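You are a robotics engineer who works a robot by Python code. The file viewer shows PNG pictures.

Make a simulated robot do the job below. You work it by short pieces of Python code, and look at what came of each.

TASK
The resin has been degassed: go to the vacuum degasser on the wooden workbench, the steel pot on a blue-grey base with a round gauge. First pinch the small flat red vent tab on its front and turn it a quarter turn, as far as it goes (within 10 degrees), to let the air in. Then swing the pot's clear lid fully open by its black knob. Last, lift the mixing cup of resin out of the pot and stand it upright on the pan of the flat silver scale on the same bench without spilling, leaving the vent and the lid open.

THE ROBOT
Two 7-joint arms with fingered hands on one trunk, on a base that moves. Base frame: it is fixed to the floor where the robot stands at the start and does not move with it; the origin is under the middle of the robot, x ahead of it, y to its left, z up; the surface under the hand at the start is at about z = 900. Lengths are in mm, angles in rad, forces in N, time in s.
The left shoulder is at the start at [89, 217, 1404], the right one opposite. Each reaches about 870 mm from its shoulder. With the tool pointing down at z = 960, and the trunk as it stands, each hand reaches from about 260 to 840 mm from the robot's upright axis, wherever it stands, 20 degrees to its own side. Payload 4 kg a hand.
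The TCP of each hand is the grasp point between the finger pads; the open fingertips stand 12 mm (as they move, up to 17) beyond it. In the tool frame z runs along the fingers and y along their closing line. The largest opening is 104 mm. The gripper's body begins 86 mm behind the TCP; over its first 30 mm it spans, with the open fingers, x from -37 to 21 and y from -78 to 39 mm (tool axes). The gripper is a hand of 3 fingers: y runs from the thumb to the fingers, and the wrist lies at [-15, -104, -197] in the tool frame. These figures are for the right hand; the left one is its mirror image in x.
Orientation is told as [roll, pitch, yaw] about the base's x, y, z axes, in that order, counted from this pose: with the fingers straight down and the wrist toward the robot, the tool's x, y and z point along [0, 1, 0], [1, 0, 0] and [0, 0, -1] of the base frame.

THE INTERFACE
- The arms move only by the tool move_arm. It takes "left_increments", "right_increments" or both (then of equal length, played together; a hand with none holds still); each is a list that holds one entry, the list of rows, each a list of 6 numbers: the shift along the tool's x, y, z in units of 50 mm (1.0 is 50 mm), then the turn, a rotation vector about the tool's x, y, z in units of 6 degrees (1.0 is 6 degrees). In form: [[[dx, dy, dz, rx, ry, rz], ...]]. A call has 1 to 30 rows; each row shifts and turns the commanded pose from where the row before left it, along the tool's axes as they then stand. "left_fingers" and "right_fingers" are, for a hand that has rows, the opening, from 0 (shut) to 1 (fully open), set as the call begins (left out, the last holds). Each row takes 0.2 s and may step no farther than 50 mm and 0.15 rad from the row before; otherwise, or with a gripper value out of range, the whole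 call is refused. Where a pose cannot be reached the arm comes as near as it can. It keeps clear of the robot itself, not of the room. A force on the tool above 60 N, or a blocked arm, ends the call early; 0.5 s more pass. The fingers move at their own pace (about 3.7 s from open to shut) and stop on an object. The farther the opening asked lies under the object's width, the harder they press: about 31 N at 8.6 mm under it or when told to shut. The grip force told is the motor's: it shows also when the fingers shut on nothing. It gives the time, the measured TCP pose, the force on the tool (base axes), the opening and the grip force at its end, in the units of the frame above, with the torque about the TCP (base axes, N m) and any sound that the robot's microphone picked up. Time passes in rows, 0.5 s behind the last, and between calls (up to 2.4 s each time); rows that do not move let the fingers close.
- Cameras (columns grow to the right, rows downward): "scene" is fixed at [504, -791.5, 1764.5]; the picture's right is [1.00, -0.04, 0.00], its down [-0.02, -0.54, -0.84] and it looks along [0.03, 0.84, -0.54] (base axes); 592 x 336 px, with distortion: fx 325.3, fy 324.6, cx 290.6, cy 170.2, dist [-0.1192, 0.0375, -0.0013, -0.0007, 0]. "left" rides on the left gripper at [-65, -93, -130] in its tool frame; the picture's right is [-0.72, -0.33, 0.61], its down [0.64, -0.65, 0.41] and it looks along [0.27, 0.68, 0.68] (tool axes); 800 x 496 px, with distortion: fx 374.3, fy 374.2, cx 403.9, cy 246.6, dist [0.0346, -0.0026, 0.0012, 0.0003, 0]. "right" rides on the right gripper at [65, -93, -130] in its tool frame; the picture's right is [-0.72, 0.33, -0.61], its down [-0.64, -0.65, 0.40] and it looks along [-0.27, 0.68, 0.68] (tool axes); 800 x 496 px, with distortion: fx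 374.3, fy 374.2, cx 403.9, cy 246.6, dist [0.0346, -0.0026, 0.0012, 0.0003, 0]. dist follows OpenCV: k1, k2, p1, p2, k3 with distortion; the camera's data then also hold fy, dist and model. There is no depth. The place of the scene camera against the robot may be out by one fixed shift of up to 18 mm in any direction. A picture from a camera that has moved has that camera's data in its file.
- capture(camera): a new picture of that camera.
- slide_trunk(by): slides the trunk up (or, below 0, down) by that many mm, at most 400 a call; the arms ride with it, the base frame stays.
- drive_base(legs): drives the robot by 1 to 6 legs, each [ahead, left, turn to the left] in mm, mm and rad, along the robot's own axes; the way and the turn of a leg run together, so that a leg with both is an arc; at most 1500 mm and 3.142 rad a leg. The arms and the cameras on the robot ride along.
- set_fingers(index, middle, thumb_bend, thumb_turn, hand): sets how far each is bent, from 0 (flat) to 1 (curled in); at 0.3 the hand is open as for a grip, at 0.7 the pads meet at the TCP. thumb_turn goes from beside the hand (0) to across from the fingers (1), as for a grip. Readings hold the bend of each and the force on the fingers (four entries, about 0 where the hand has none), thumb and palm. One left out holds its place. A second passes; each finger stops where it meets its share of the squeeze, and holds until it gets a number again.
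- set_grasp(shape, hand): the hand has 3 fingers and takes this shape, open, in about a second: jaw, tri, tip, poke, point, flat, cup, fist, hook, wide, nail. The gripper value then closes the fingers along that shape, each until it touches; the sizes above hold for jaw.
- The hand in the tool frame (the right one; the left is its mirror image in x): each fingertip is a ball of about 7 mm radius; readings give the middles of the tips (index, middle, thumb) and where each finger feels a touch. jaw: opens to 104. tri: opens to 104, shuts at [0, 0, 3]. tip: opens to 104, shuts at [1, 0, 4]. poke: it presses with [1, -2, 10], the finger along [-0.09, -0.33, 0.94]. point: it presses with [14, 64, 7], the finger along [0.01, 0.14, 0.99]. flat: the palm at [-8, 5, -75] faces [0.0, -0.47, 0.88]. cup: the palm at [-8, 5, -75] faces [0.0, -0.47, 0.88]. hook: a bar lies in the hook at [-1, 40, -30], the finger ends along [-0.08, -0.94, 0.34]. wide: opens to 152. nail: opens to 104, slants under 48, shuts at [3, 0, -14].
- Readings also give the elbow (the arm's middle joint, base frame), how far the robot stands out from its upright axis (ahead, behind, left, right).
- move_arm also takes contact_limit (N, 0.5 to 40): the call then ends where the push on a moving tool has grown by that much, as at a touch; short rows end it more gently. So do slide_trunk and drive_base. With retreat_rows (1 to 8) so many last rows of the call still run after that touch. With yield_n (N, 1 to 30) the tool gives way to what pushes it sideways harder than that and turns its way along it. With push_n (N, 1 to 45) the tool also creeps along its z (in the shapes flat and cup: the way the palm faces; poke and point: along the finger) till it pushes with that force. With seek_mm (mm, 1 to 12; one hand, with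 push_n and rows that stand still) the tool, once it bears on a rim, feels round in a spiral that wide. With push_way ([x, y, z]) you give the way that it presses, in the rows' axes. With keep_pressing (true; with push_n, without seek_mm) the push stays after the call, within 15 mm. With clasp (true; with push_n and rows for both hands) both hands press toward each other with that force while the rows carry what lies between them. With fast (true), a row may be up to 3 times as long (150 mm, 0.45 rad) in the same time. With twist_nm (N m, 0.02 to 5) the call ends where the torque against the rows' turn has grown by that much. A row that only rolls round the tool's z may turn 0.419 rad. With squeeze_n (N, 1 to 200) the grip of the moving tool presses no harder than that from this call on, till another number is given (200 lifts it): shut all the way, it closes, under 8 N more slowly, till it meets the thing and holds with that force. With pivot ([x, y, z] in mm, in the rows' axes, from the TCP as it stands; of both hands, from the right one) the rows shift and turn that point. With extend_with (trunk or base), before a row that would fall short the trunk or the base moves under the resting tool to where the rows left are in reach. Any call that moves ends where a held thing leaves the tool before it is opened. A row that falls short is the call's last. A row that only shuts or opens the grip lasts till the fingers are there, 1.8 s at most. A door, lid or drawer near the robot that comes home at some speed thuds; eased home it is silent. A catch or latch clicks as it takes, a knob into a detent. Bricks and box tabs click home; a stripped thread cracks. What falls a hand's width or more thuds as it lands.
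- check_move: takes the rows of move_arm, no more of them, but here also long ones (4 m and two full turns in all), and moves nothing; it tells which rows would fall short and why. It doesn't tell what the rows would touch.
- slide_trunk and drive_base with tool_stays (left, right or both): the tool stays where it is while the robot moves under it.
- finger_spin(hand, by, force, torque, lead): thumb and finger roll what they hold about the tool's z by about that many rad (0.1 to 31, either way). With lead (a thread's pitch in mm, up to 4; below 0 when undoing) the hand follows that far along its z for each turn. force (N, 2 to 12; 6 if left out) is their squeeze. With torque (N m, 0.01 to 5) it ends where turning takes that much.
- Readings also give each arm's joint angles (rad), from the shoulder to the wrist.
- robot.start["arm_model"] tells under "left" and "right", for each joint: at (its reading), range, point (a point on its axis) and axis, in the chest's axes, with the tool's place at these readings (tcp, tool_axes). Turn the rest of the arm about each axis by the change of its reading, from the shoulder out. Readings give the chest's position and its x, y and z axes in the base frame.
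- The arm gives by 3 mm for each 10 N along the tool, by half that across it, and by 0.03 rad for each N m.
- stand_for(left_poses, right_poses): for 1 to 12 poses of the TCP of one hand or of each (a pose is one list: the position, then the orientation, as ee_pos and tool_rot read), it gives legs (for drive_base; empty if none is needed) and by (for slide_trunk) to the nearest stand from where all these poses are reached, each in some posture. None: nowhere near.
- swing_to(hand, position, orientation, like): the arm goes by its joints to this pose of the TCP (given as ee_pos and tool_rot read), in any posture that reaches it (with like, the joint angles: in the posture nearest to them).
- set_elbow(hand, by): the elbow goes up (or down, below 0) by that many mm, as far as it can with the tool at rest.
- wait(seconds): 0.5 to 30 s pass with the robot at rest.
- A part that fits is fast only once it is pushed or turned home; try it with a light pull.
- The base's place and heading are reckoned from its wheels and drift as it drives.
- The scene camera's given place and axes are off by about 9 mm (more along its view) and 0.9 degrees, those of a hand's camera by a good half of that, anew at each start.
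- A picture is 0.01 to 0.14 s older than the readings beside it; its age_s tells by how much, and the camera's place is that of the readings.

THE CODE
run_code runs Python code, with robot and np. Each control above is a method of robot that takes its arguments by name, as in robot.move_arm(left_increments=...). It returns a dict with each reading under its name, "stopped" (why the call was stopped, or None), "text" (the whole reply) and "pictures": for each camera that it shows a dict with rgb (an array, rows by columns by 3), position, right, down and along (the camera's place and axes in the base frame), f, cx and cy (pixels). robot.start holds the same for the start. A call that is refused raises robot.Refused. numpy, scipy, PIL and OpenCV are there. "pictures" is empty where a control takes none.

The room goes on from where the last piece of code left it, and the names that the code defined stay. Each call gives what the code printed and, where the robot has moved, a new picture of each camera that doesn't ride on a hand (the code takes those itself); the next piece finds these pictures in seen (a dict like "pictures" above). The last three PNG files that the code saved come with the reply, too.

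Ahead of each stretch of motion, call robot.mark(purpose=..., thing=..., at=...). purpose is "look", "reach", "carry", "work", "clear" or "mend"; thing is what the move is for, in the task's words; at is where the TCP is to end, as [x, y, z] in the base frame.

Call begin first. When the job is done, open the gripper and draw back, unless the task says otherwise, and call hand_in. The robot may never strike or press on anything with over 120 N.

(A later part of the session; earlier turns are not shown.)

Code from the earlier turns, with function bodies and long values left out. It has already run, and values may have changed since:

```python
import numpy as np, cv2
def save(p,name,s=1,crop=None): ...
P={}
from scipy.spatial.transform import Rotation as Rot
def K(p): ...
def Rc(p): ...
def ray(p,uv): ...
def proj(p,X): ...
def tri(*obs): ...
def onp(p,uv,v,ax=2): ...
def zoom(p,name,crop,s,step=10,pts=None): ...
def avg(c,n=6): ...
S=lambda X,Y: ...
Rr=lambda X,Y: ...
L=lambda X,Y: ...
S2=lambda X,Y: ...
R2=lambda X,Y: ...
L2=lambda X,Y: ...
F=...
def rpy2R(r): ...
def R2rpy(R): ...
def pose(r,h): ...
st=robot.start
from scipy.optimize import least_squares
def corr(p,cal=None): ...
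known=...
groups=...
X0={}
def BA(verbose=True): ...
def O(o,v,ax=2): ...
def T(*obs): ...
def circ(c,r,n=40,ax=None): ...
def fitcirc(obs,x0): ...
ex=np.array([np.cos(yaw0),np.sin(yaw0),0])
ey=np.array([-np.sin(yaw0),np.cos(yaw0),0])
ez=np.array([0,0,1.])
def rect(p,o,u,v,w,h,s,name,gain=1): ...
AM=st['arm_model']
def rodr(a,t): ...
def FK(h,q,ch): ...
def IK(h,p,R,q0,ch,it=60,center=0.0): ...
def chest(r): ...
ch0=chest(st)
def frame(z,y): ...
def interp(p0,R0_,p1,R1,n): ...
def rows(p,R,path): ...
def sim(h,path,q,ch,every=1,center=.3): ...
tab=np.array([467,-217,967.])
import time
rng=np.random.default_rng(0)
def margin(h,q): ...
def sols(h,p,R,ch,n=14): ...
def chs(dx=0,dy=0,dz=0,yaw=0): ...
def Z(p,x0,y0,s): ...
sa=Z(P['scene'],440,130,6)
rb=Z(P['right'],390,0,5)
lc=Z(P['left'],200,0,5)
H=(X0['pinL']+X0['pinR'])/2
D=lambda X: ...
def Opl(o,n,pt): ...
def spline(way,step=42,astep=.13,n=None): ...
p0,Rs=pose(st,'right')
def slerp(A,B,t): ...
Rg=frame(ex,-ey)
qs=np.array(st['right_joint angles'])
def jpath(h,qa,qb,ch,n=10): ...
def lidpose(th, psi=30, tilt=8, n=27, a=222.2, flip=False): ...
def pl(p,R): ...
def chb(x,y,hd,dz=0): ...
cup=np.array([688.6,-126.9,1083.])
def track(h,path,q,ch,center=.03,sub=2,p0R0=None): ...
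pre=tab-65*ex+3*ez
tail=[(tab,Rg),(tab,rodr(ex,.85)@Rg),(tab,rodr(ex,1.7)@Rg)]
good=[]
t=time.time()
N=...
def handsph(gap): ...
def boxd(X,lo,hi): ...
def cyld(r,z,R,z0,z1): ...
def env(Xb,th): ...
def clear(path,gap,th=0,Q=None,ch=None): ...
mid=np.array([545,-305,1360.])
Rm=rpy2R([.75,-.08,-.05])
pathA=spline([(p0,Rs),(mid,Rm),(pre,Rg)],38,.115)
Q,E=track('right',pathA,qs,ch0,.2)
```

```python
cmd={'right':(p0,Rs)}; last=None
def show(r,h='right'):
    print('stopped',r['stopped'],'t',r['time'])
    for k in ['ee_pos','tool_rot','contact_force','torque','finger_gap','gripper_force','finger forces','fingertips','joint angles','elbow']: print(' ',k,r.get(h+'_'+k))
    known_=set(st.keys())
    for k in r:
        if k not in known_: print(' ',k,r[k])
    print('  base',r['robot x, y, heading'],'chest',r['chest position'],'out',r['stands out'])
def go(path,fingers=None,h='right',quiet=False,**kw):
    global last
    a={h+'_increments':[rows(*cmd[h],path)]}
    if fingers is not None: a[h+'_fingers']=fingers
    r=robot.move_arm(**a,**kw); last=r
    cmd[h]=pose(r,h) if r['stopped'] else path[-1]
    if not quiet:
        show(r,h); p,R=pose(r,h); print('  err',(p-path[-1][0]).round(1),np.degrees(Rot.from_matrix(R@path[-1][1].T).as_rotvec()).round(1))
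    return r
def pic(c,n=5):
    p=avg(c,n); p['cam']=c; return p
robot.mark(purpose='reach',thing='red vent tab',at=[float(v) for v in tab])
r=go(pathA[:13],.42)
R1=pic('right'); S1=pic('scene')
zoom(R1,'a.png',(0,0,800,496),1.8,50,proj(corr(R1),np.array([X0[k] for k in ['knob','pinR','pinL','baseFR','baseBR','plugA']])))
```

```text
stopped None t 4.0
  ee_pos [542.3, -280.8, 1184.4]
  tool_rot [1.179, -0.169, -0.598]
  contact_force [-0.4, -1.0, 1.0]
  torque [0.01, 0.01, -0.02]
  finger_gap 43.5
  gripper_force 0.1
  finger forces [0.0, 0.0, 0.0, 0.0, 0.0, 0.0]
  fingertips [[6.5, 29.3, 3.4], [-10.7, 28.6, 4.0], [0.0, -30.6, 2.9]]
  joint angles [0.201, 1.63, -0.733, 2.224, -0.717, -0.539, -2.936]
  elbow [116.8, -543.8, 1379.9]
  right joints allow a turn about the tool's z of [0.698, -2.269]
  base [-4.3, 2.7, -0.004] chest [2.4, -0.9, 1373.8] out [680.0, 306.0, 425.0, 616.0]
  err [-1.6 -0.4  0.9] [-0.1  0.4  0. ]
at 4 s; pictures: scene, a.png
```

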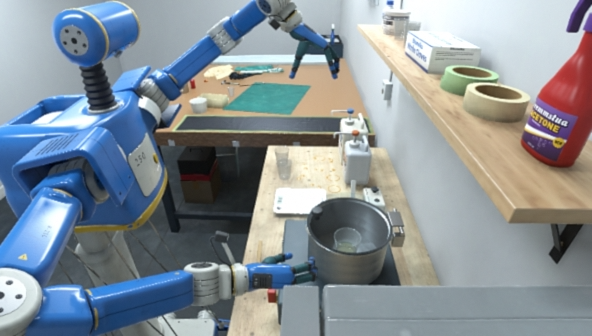

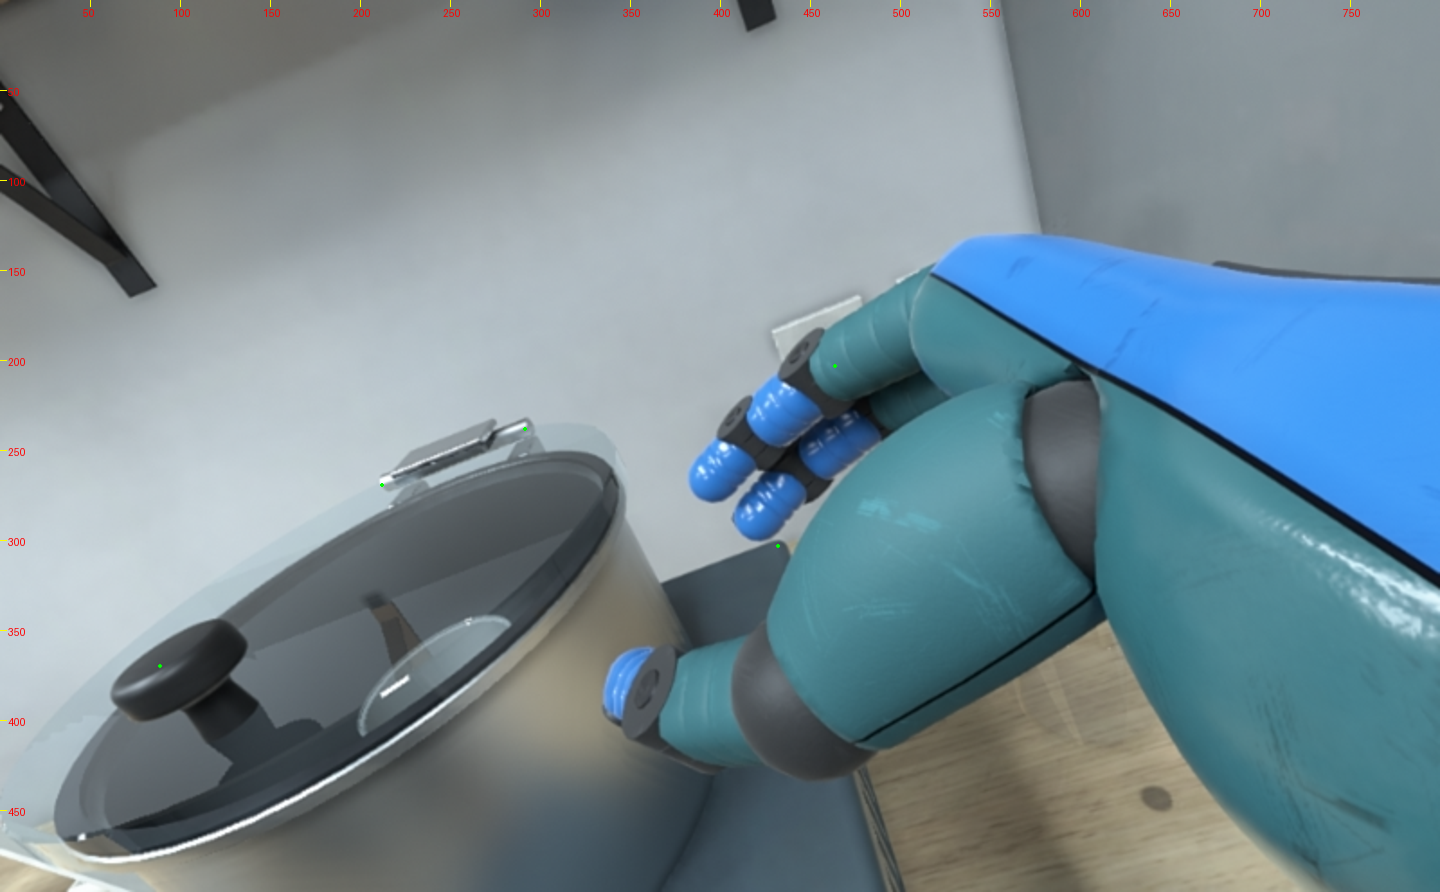

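```python
print(clear(pathA[13:],44)); print(robot.check_move(right_increments=[rows(*cmd['right'],pathA[13:]+tail)])['text'])
r=go(pathA[13:])
Rp=pic('right'); Sp=pic('scene'); rpre=r
zoom(Rp,'a.png',(0,0,800,496),1.8,50,proj(corr(Rp),np.array([X0[k] for k in ['tabtop','baseFR','knot','brush']])))
zoom(R1,'b.png',(0,220,360,496),4,20)
p,R=pose(r,'right')
zoom(Sp,'c.png',(190,250,310,336),10,10,proj(corr(Sp),p+np.array(r['right_fingertips'])@R.T))
```

```text
{'bench': (43, 9), 'base': (19, 6), 'pot': (84, 0), 'wall': (422, 0), 'shelf': (385, 0), 'cab': (188, 0), 'brk': (420, 0), 'lid': (75, 0), 'knob': (140, 0)}
every row is in reach
right fingertips at the last pose, as now bent (base frame): [[468.0, -220.0, 938.0], [469.0, -203.0, 941.0], [467.0, -221.0, 998.0]]
stopped None t 7.1
  ee_pos [397.4, -212.6, 971.5]
  tool_rot [1.568, 0.001, -1.663]
  contact_force [-0.4, 0.3, 0.4]
  torque [-0.01, 0.02, 0.02]
  finger_gap 43.5
  gripper_force 0.0
  finger forces [0.0, 0.0, 0.0, 0.1, 0.1, 0.0]
  fingertips [[6.5, 29.3, 3.4], [-10.7, 28.6, 4.0], [0.0, -30.6, 2.9]]
  joint angles [-0.028, 0.496, -1.127, 1.728, -1.295, -1.838, -2.827]
  elbow [76.2, -354.5, 1083.0]
  right joints allow a turn about the tool's z of [5.76, -0.175]
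  base [-4.3, 2.7, -0.004] chest [1.9, 0.9, 1375.3] out [680.0, 305.0, 426.0, 428.0]
  err [-4.9 -1.7  1.5] [0.1 0.2 0.1]
at 7 s; pictures: scene, a.png, b.png, c.png
```

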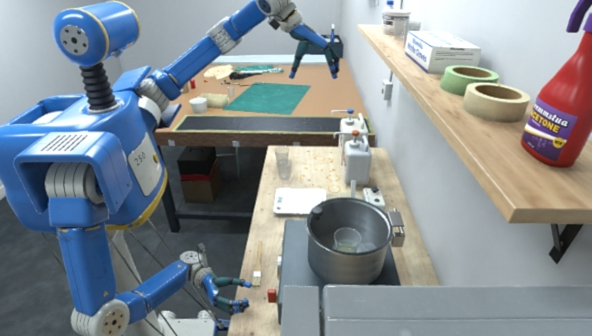

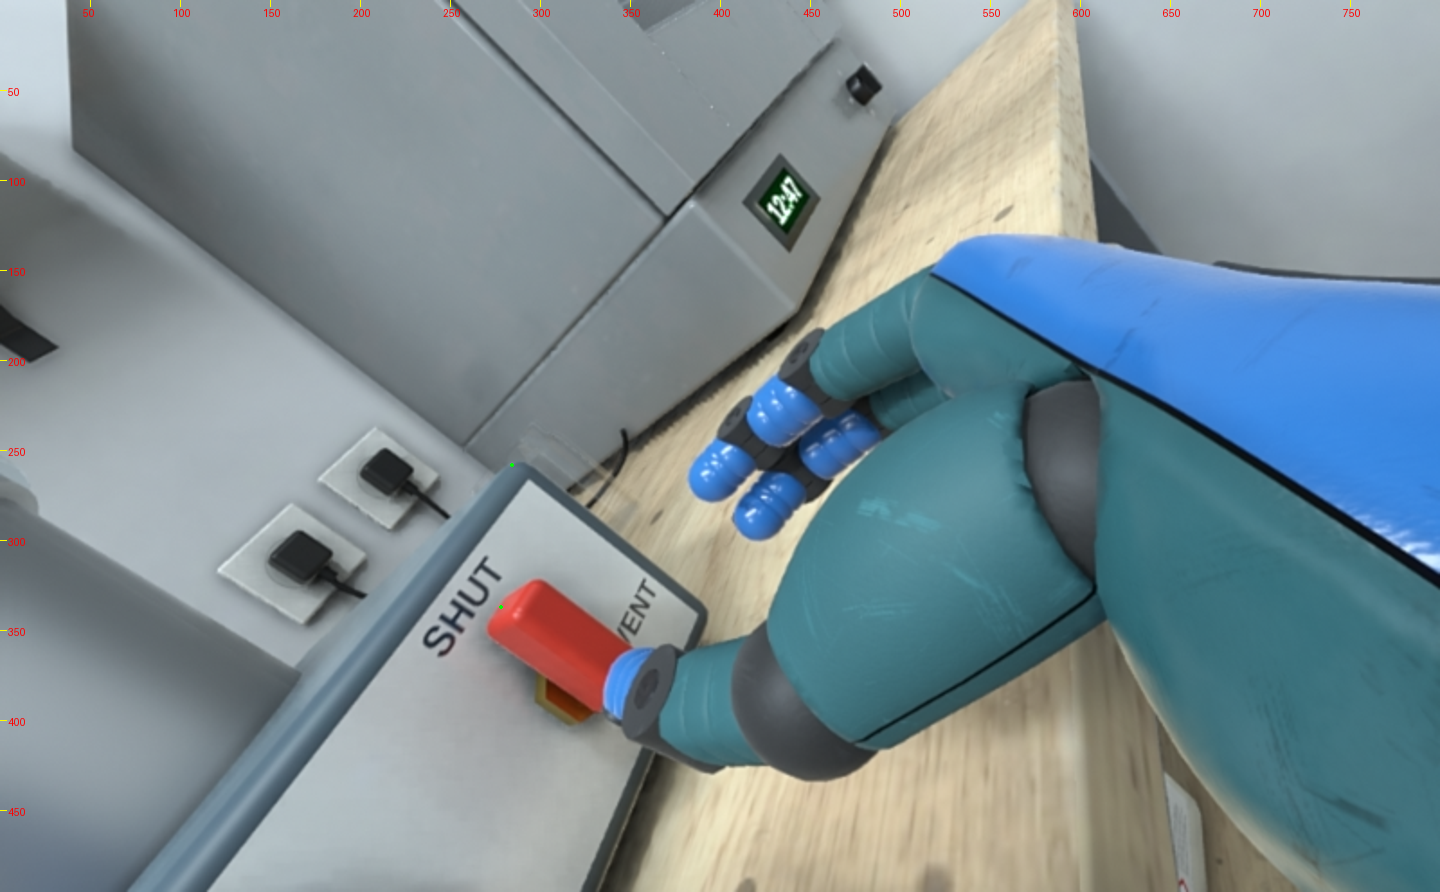

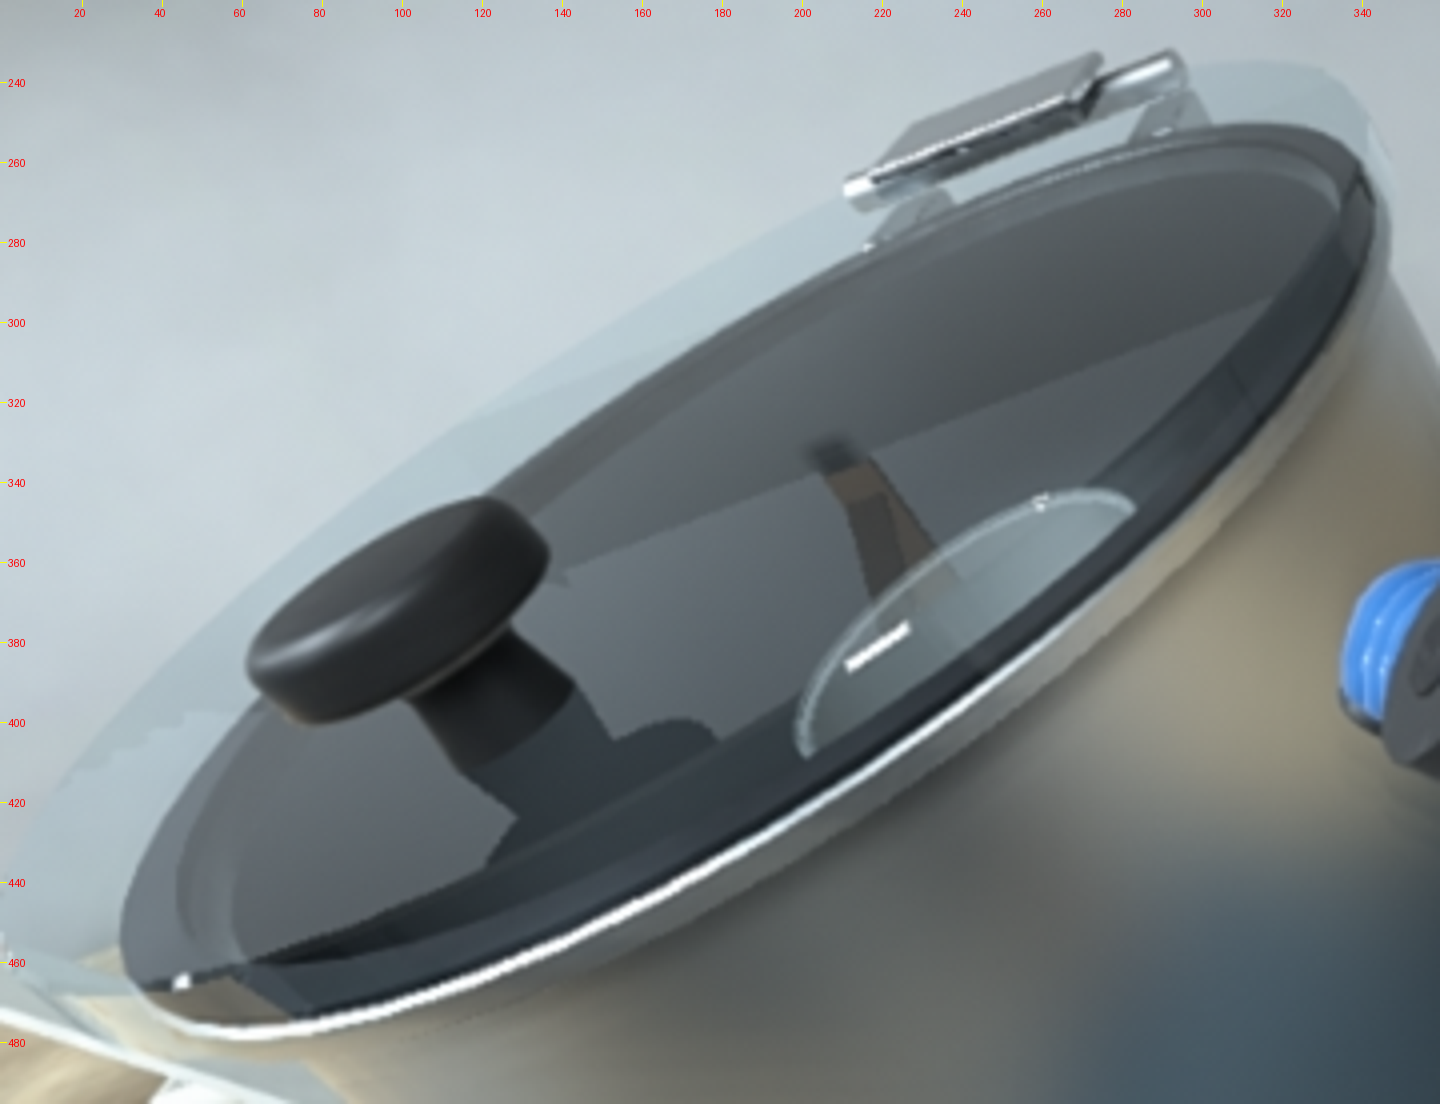

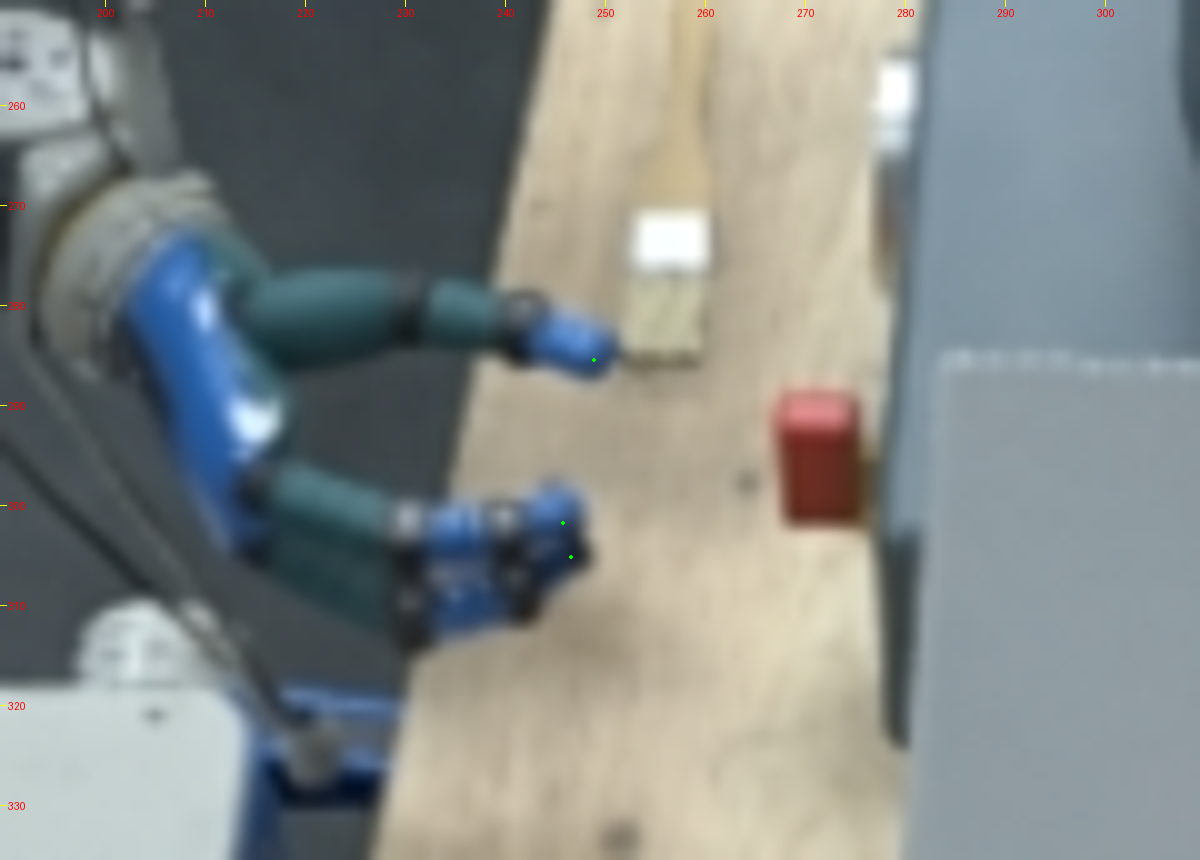

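```python
print(Rp['position'],p+R@[65,-93,-130])
zoom(Rp,'a.png',(110,220,460,420),4,20,proj(corr(Rp),p+np.array(r['right_fingertips'])@R.T))
zoom(P['right'],'b.png',(110,340,190,390),14,10)
```

```text
[ 277.  -106.3 1034.7] [ 276.69  -108.107 1036.956]
at 7 s; pictures: a.png, b.png
```

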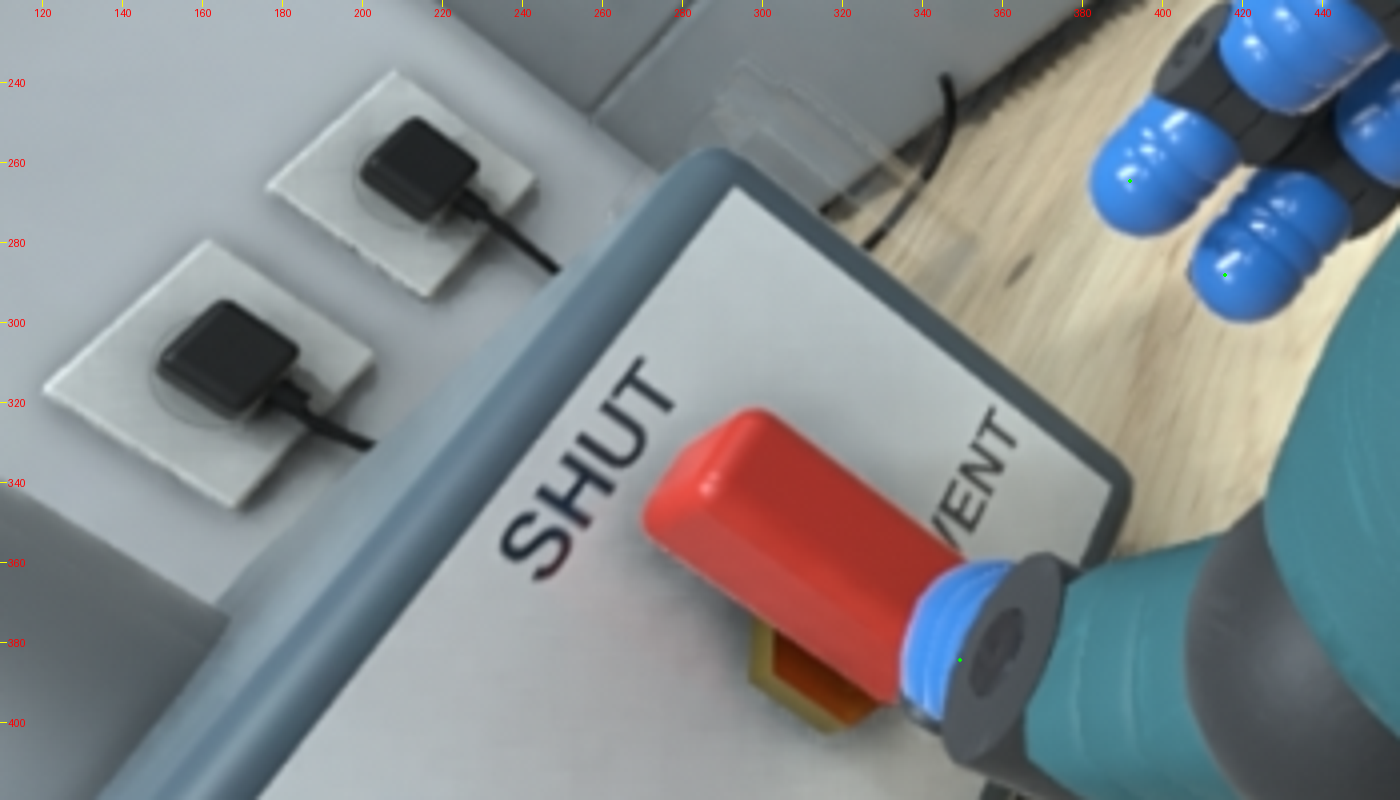

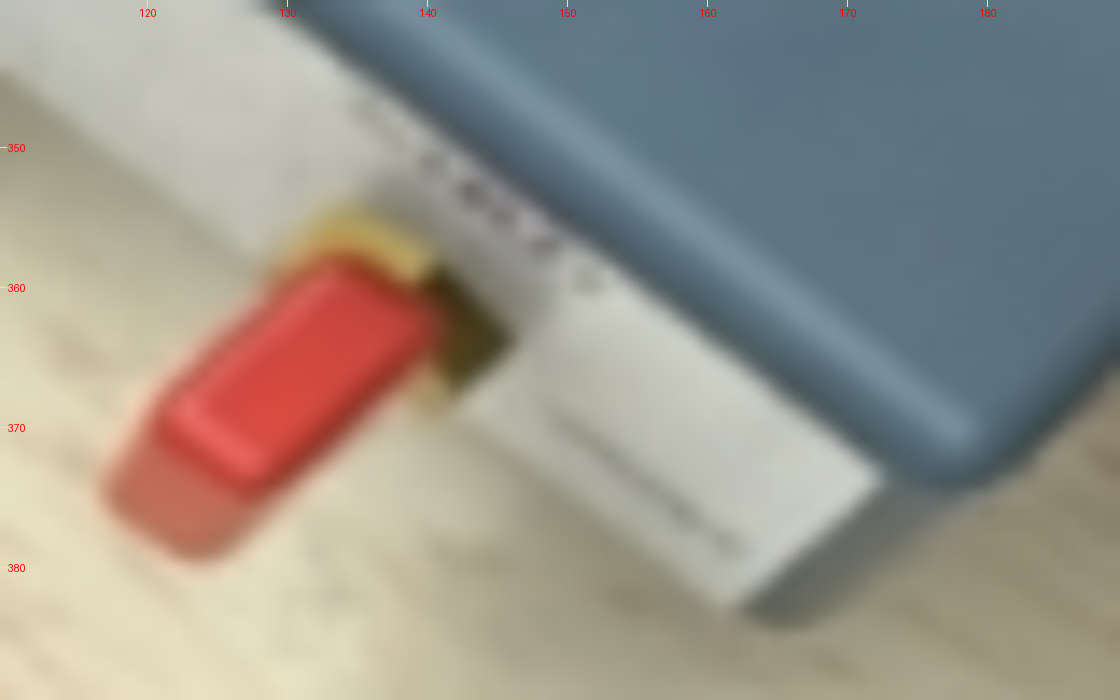

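```python
za=Z(Rp,110,220,4); zb=Z(P['right'],110,340,14); z1=Z(R1,0,220,4); z1f=Z(R1,0,0,1.8); zpf=Z(Rp,0,0,1.8); zs=Z(Sp,190,250,10); zr=Z(P['right'],280,190,4)
F['panelTR']=[za(735,186),zb(887,473)];F['panelBR']=[za(1113,487),zb(735,615)]
F['plugA'].append(za(228,352));F['plugB']=[za(423,163),zr(541,274)]
F['sockATL']=[za(43,388),zr(414,46)];F['sockABL']=[za(235,508),zr(335,111)];F['sockBBL']=[za(428,296),zr(463,242)]
F['pinL'].append(z1(850,195));F['pinR'].append(z1(1178,68));F['plateBR'].append(z1(1102,53));F['plateFR'].append(z1(1075,97))
F['knob'].append(z1(368,584))
F['brkR']=[sa(653,744),rb(398,843),z1f(748,31),zpf(30,363)];F['brkL']=[lc(998,606),z1f(157,286)];F['brkL2']=[lc(943,659),z1f(130,297)]
F['knot4']=[Rr(1134,1047),z1f(1156,798),za(1020,269)];groups[0]=(['knot','knot2','brush','knot4'],900,[0,0,4,0],6)
F['cordend']=[zr(360,668),za(945,75)]
tp=p+np.array(r['right_fingertips'])@R.T
known+= [za(1143,183)+(tp[0],2.5),za(1242,270)+(tp[1],2.5),zs(592,353)+(tp[2],1),zs(556,510)+(tp[0],1)]
BA()
def sup_fit(obs,pts_fn,x0):
    # silhouettes of a convex point set swollen by a radius
    from scipy.spatial import ConvexHull
    def res(x):
        X=pts_fn(x);o=[];cache={}
        for pp,uv in obs:
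            if id(pp) not in cache:
                u=proj(corr(pp),X); cache[id(pp)]=ConvexHull(u).equations
            e=cache[id(pp)]; o.append((e[:,:2]@uv+e[:,2]).max())
        return o
    s=least_squares(res,x0,loss='soft_l1'); return s.x,np.round(s.fun,1)
sph=rng.normal(size=(150,3));sph/=np.linalg.norm(sph,axis=1)[:,None]
def tabpts(x):
    c=np.array([[a,b,c] for a in(-1,1) for b in(-1,1) for c in(-1,1)])*(x[3:6]/2-2.5)
    return (x[:3]+c@np.array([ex,ey,ez]))[:,None].repeat(150,1).reshape(-1,3)+np.tile(sph*2.5,(8,1))
ob=[za(688,451),za(753,407),za(850,470),za(940,540),za(642,520),za(730,590),za(860,685),za(888,702),zb(100,490),zb(195,564),zb(340,440),zb(250,318),zb(385,275),zb(143,540),zs(820,390),zs(820,528),zs(777,430),zs(860,430)]
xt,e=sup_fit(ob,tabpts,np.r_[468,-217,967,22,11,46.]);print(xt,e)
def knobpts(x):
    return np.vstack([circ([x[0],x[1],x[2]+s*(x[4]/2-3+3*np.sin(a))],x[3]-3+3*np.cos(a),90) for s in(-1,1) for a in np.linspace(0,np.pi/2,6)])
zk=Z(P['right'],140,180,16)
ob=[z1(246,660),z1(300,588),z1(400,520),z1(482,496),z1(525,517),z1(550,556),z1(510,622),z1(410,692),z1(320,725),z1(272,702),zk(210,400),zk(420,208),zk(683,410),zk(500,597),zk(600,260)]
xk,e=sup_fit(ob,knobpts,np.r_[599,-118,1190,16,12.]);print(xk,e)
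for o in [z1(575,686),z1(460,768)]:
    a,d=ray(corr(o[0]),o[1]); t=((xk[:2]-a[:2])@d[:2])/(d[:2]@d[:2]); X=a+d*t; print('stem foot',X,np.linalg.norm(X[:2]-xk[:2]))
for z in [1163,1166]: print([np.linalg.norm(O(o,z)[:2]-[689,-127]).round(1) for o in [z1(1290,62),z1(600,330),z1(200,640),z1(20,840)]])
print(T(za(752,675),zb(268,270)))
```

```text
19.45296811950425
scene [-3.3  5.8  7.4] [0.03 0.36 0.7 ]
left [-1.7 -2.9 -6.5] [ 0.29 -0.03 -0.53]
right [2.  0.7 9.6] [-0.1   0.59 -0.28]
pinL [ 826.6  -91.5 1162.3] [0.5, 0.5, 0.8, 0.8]
pinR [ 817.6 -191.2 1161.7] [0.3, 0.4, 0.0, 0.8]
plateBL [ 834.3 -113.7 1169.8] [0.1, 0.4, 0.1]
plateBR [ 828.6 -171.3 1170. ] [0.2, 0.2, 0.2, 0.9]
plateFR [ 797.6 -169.  1169.7] [0.3, 1.1, 0.3, 0.4]
plateFL [ 802.6 -111.  1169.4] [0.6, 0.7, 0.4]
knob [ 600.2 -120.  1197.3] [0.4, 0.7, 0.2]
cuprim [ 688.7 -130.  1099.4] [0.4, 1.5, 0.5]
tabtop [ 469.8 -218.2  989.2] [0.2, 0.2]
baseFR [ 488.5 -275.8 1010.9] [0.3, 0.4]
baseFL [ 520.1   53.  1011. ] [0.3, 0.2]
timerknob [895.9 274.9 967.1] [0.3, 0.4, 1.1]
timerbtn [889.5 213.1 954.8] [0.2, 0.3, 0.5]
stick [ 777.7  191.1 1069.9] [0.3, 0.6, 0.6]
stick2 [ 768.8   26.2 1074. ] [1.1, 1.1]
knot [ 445.7 -177.3  897.6] [0.4, 0.4]
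knot2 [630.1 107.6 897.4] [0.3, 0.3]
brush [ 429.7 -136.3  901.4] [0.2, 0.2]
baseBR [ 817.2 -307.4 1010.9] [0.0]
baseBL [ 848.8   22.6 1010.9] [0.0]
plugA [ 962.6 -416.2 1069.3] [0.3, 0.2, 0.0]
panelTR [ 485.4 -271.1 1004.8] [0.2, 0.6]
panelBR [ 485.7 -271.6  918.2] [0.1, 0.3]
plugB [ 955.  -533.3 1068. ] [0.3, 0.5]
sockATL [ 985.2 -376.3 1109.2] [0.2, 0.3]
sockABL [ 984.6 -376.1 1025.5] [0.1, 0.3]
sockBBL [ 973.2 -492.1 1025.9] [0.2, 0.3]
brkR [ 983.3 -436.2 1328.8] [0.2, 0.3, 0.5, 0.7]
brkL [1030.3   68.6 1328.7] [0.5, 0.5]
brkL2 [1031.2   91.7 1328.8] [0.5, 0.5]
knot4 [ 634.5 -431.8  897.3] [0.4, 0.3, 0.3]
cordend [ 747.9 -595.6  926.8] [0.7, 0.5]
[ 470.111 -219.097  965.45    22.728   15.241   46.879] [-0.3  0.3  0.3 -0.2  0.1 -0.4  0.4  0.1 -0.2 -0.4 -0.8 -0.   0.2  0.2  0.2 -0.1 -0.1 -0.2]
[ 600.636 -121.303 1192.358   15.666   13.234] [-0.6  0.2  0.8 -0.3  0.5  0.   0.4 -0.2 -0.2  0.4  0.6 -0.1 -1.1 -0.3 -0.4]
stem foot [ 605.462 -126.877 1167.986] 7.373062035161419
stem foot [ 595.347 -115.855 1168.672] 7.592425734884544
[np.float64(132.1), np.float64(142.3), np.float64(131.3), np.float64(128.7)]
[np.float64(127.5), np.float64(129.4), np.float64(122.5), np.float64(123.6)]
(array([ 482.5, -207.4,  962.8]), [1.4, 1.4])
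at 7 s; pictures: none, as the robot has not moved
```

```python
H=(X0['pinL']+X0['pinR'])/2
tab=xt[:3]-3.5*ex
def here(h='right'):
    cmd[h]=pose(last,h); return cmd[h]
p,R=here()
r=go(interp(p,R,tab,Rg,6))
Rq=pic('right'); Sq=pic('scene')
zoom(Rq,'a.png',(200,180,560,480),3,20); zoom(Sq,'b.png',(200,250,320,336),9,10)
```

```text
stopped None t 8.9
  ee_pos [469.0, -218.7, 964.8]
  tool_rot [1.568, 0.001, -1.663]
  contact_force [0.0, 0.0, 0.5]
  torque [0.01, 0.0, 0.0]
  finger_gap 43.5
  gripper_force 0.0
  finger forces [0.0, 0.0, 0.0, 0.0, 0.1, 0.0]
  fingertips [[6.5, 29.3, 3.4], [-10.7, 28.6, 4.0], [0.0, -30.6, 2.9]]
  joint angles [0.051, 0.429, -1.0, 1.597, -1.248, -1.696, -2.834]
  elbow [104.6, -336.3, 1077.9]
  right joints allow a turn about the tool's z of [6.283, -0.349]
  base [-4.3, 2.7, -0.004] chest [3.0, -0.1, 1374.5] out [680.0, 305.0, 426.0, 413.0]
  err [ 2.4  0.1 -0.7] [0.1 0.2 0.1]
at 9 s; pictures: scene, a.png, b.png
```

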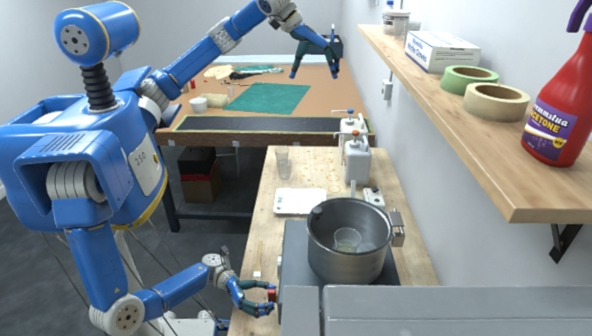

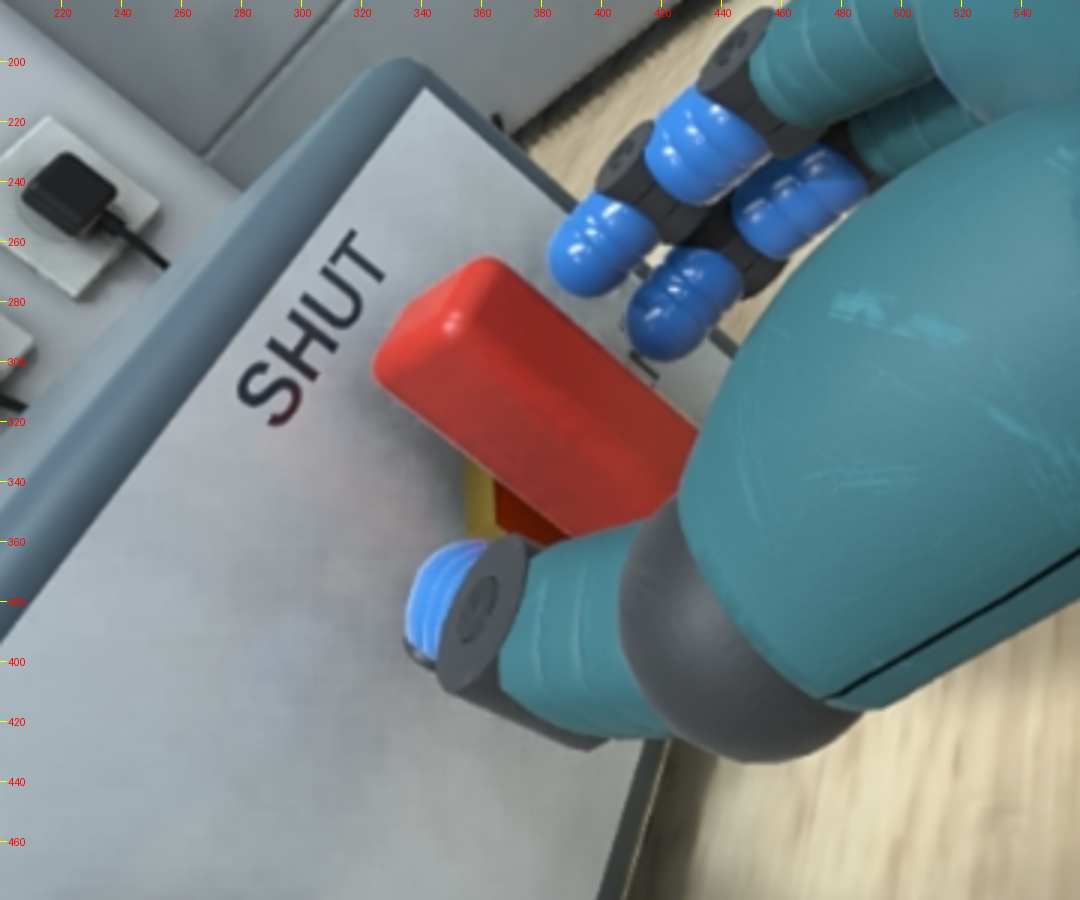

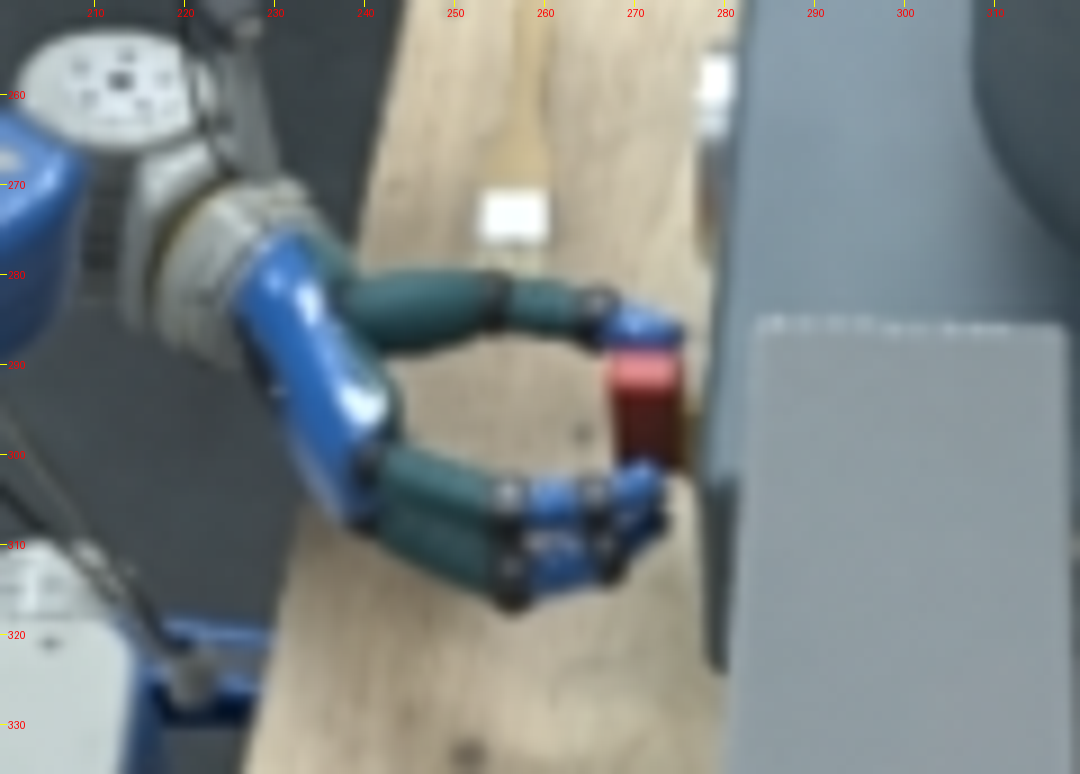

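```python
p,R=here()
robot.mark(purpose='work',thing='red vent tab',at=[float(v) for v in tab])
r=go([(p-1.5*ex,R)]*9,0.0)
Rq2=pic('right'); zoom(Rq2,'a.png',(200,180,560,480),3,20)
```

```text
stopped None t 11.0
  ee_pos [466.9, -218.4, 964.4]
  tool_rot [1.576, 0.001, -1.666]
  contact_force [0.1, -1.9, -0.2]
  torque [0.04, 0.0, -0.06]
  finger_gap 8.1
  gripper_force 31.3
  finger forces [21.9, 9.4, 0.1, 0.0, 29.3, 0.0]
  fingertips [[4.5, 9.4, 4.2], [-10.2, 10.8, 4.3], [1.5, -13.8, 2.1]]
  joint angles [0.051, 0.426, -1.002, 1.588, -1.255, -1.702, -2.824]
  elbow [103.6, -334.8, 1074.1]
  left_mean force [0.11, -0.09, -0.08]
  right_mean force [0.01, -1.14, 0.17]
  right_touch [[4.7, 7.2, 3.2], [-9.6, 6.6, 4.4], [0.7, -8.4, 1.4]]
  right joints allow a turn about the tool's z of [6.283, -0.349]
  base [-4.3, 2.7, -0.004] chest [2.5, -0.7, 1375.1] out [681.0, 305.0, 425.0, 413.0]
  err [-0.6  0.2 -0.4] [-0.  -0.5 -0.2]
at 11 s; pictures: scene, a.png
```

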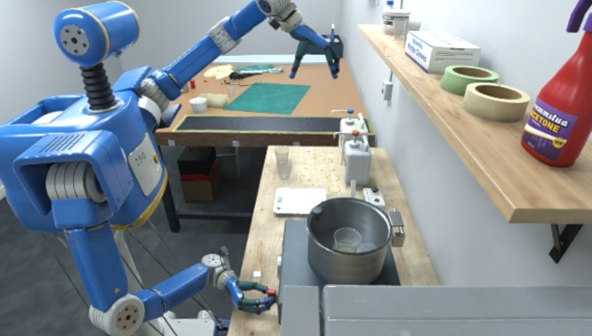

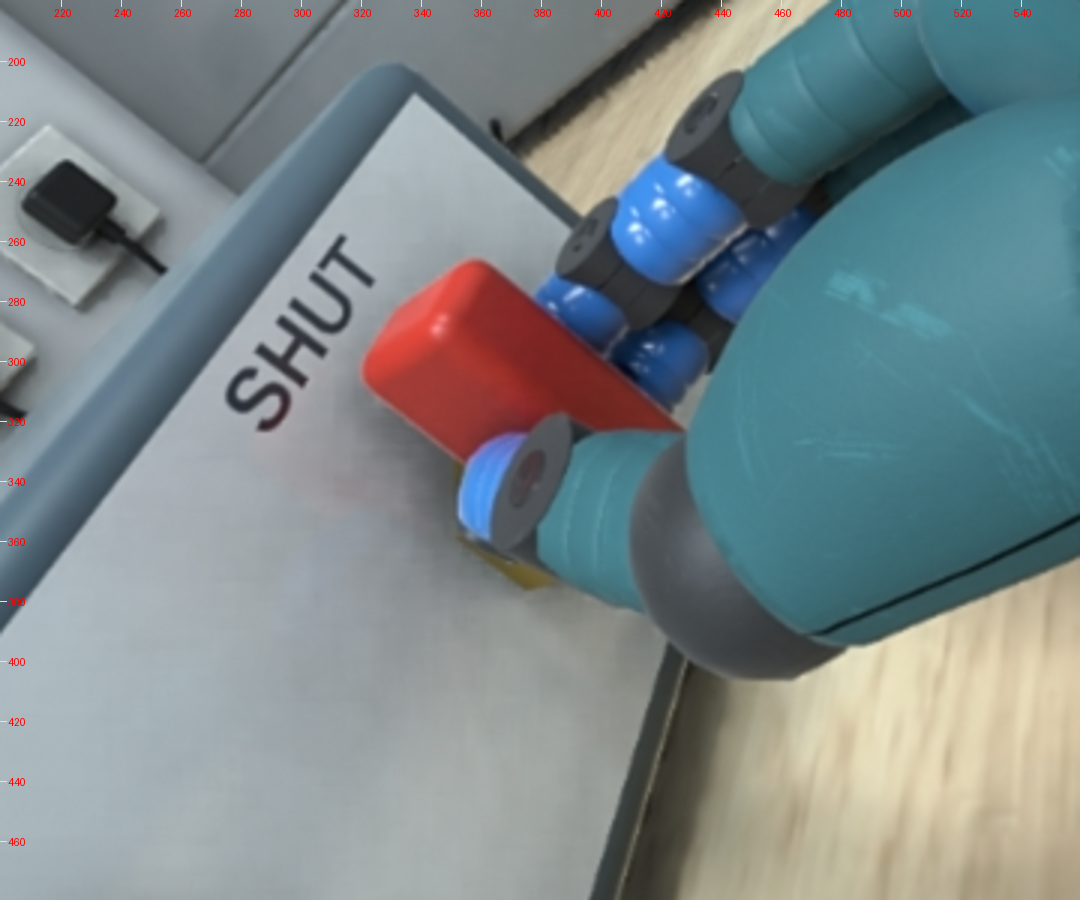

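```python
p,R=here(); Rv0=R.copy()
r=go([(p,R@rodr([0,0,1],np.radians(t))) for t in np.arange(6,91,6)],twist_nm=0.4)
print(np.degrees(Rot.from_matrix(Rv0.T@pose(r,'right')[1]).as_rotvec()))
Rq3=pic('right'); zoom(Rq3,'a.png',(0,0,800,496),1.8,50)
```

```text
stopped None t 15.3
  ee_pos [466.5, -227.8, 957.1]
  tool_rot [0.495, 1.555, -2.756]
  contact_force [-0.4, -13.0, -7.4]
  torque [-0.18, 0.23, -0.04]
  finger_gap 8.9
  gripper_force 31.0
  finger forces [24.9, 15.1, 0.0, 0.0, 24.4, 0.0]
  fingertips [[7.0, 11.6, 5.3], [-9.6, 15.1, 3.4], [-0.9, -11.9, 2.2]]
  joint angles [-0.22, 0.583, -0.627, 2.093, -0.445, -0.993, -2.084]
  elbow [22.1, -388.7, 1104.5]
  right_touch [[5.4, 6.7, 3.6], [-10.6, 11.0, 3.1], [-0.3, -7.7, 2.2]]
  right joints allow a turn about the tool's z of [6.283, -1.92]
  base [-4.3, 2.7, -0.004] chest [4.7, -7.4, 1375.2] out [682.0, 306.0, 420.0, 468.0]
  err [-0.4 -9.4 -7.3] [-0.4  1.1 -0.8]
[-1.498 -0.223 89.512]
at 15 s; pictures: scene, a.png
```

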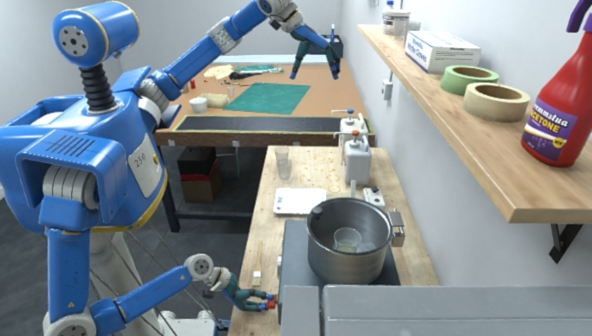

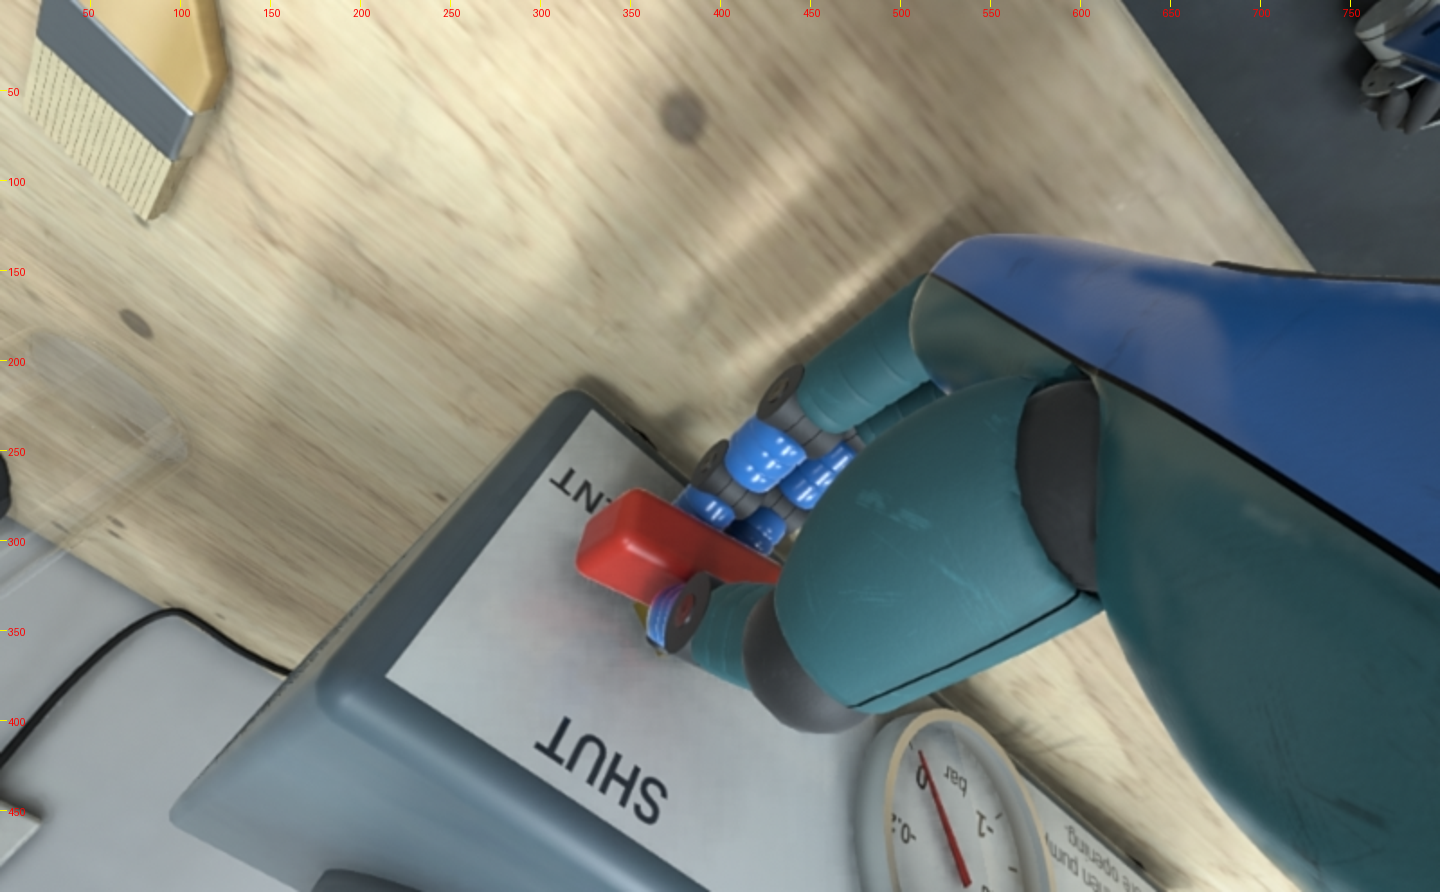

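```python
def redmask(p):
    a=p['rgb'].astype(float); return ((a[...,0]>1.7*a[...,1])&(a[...,0]>1.7*a[...,2])&(a[...,0]>70))
def tabdraw(pp,name,angs,axz=955):
    from scipy.spatial import ConvexHull
    pts=[]
    for ang in angs:
        ax=np.array([xt[0],xt[1],axz]); X=(tabpts(xt)-ax)@rodr(ex,np.radians(ang)).T+ax; u=proj(corr(pp),X); hv=u[ConvexHull(u).vertices]
        for i in range(len(hv)): pts+=list(np.linspace(hv[i-1],hv[i],int(np.linalg.norm(hv[i]-hv[i-1])/2)+1))
    pts+=list(proj(corr(pp),[X0['panelTR'],X0['panelBR']]))
    zoom(pp,name,(200,200,460,400),5,20,pts)
tabdraw(Rq3,'a.png',[90]); tabdraw(Rq2,'b.png',[0])
Sq3=pic('scene'); zoom(Sq3,'c.png',(240,270,300,320),16,10)
```

```text
at 15 s; pictures: a.png, b.png, c.png
```

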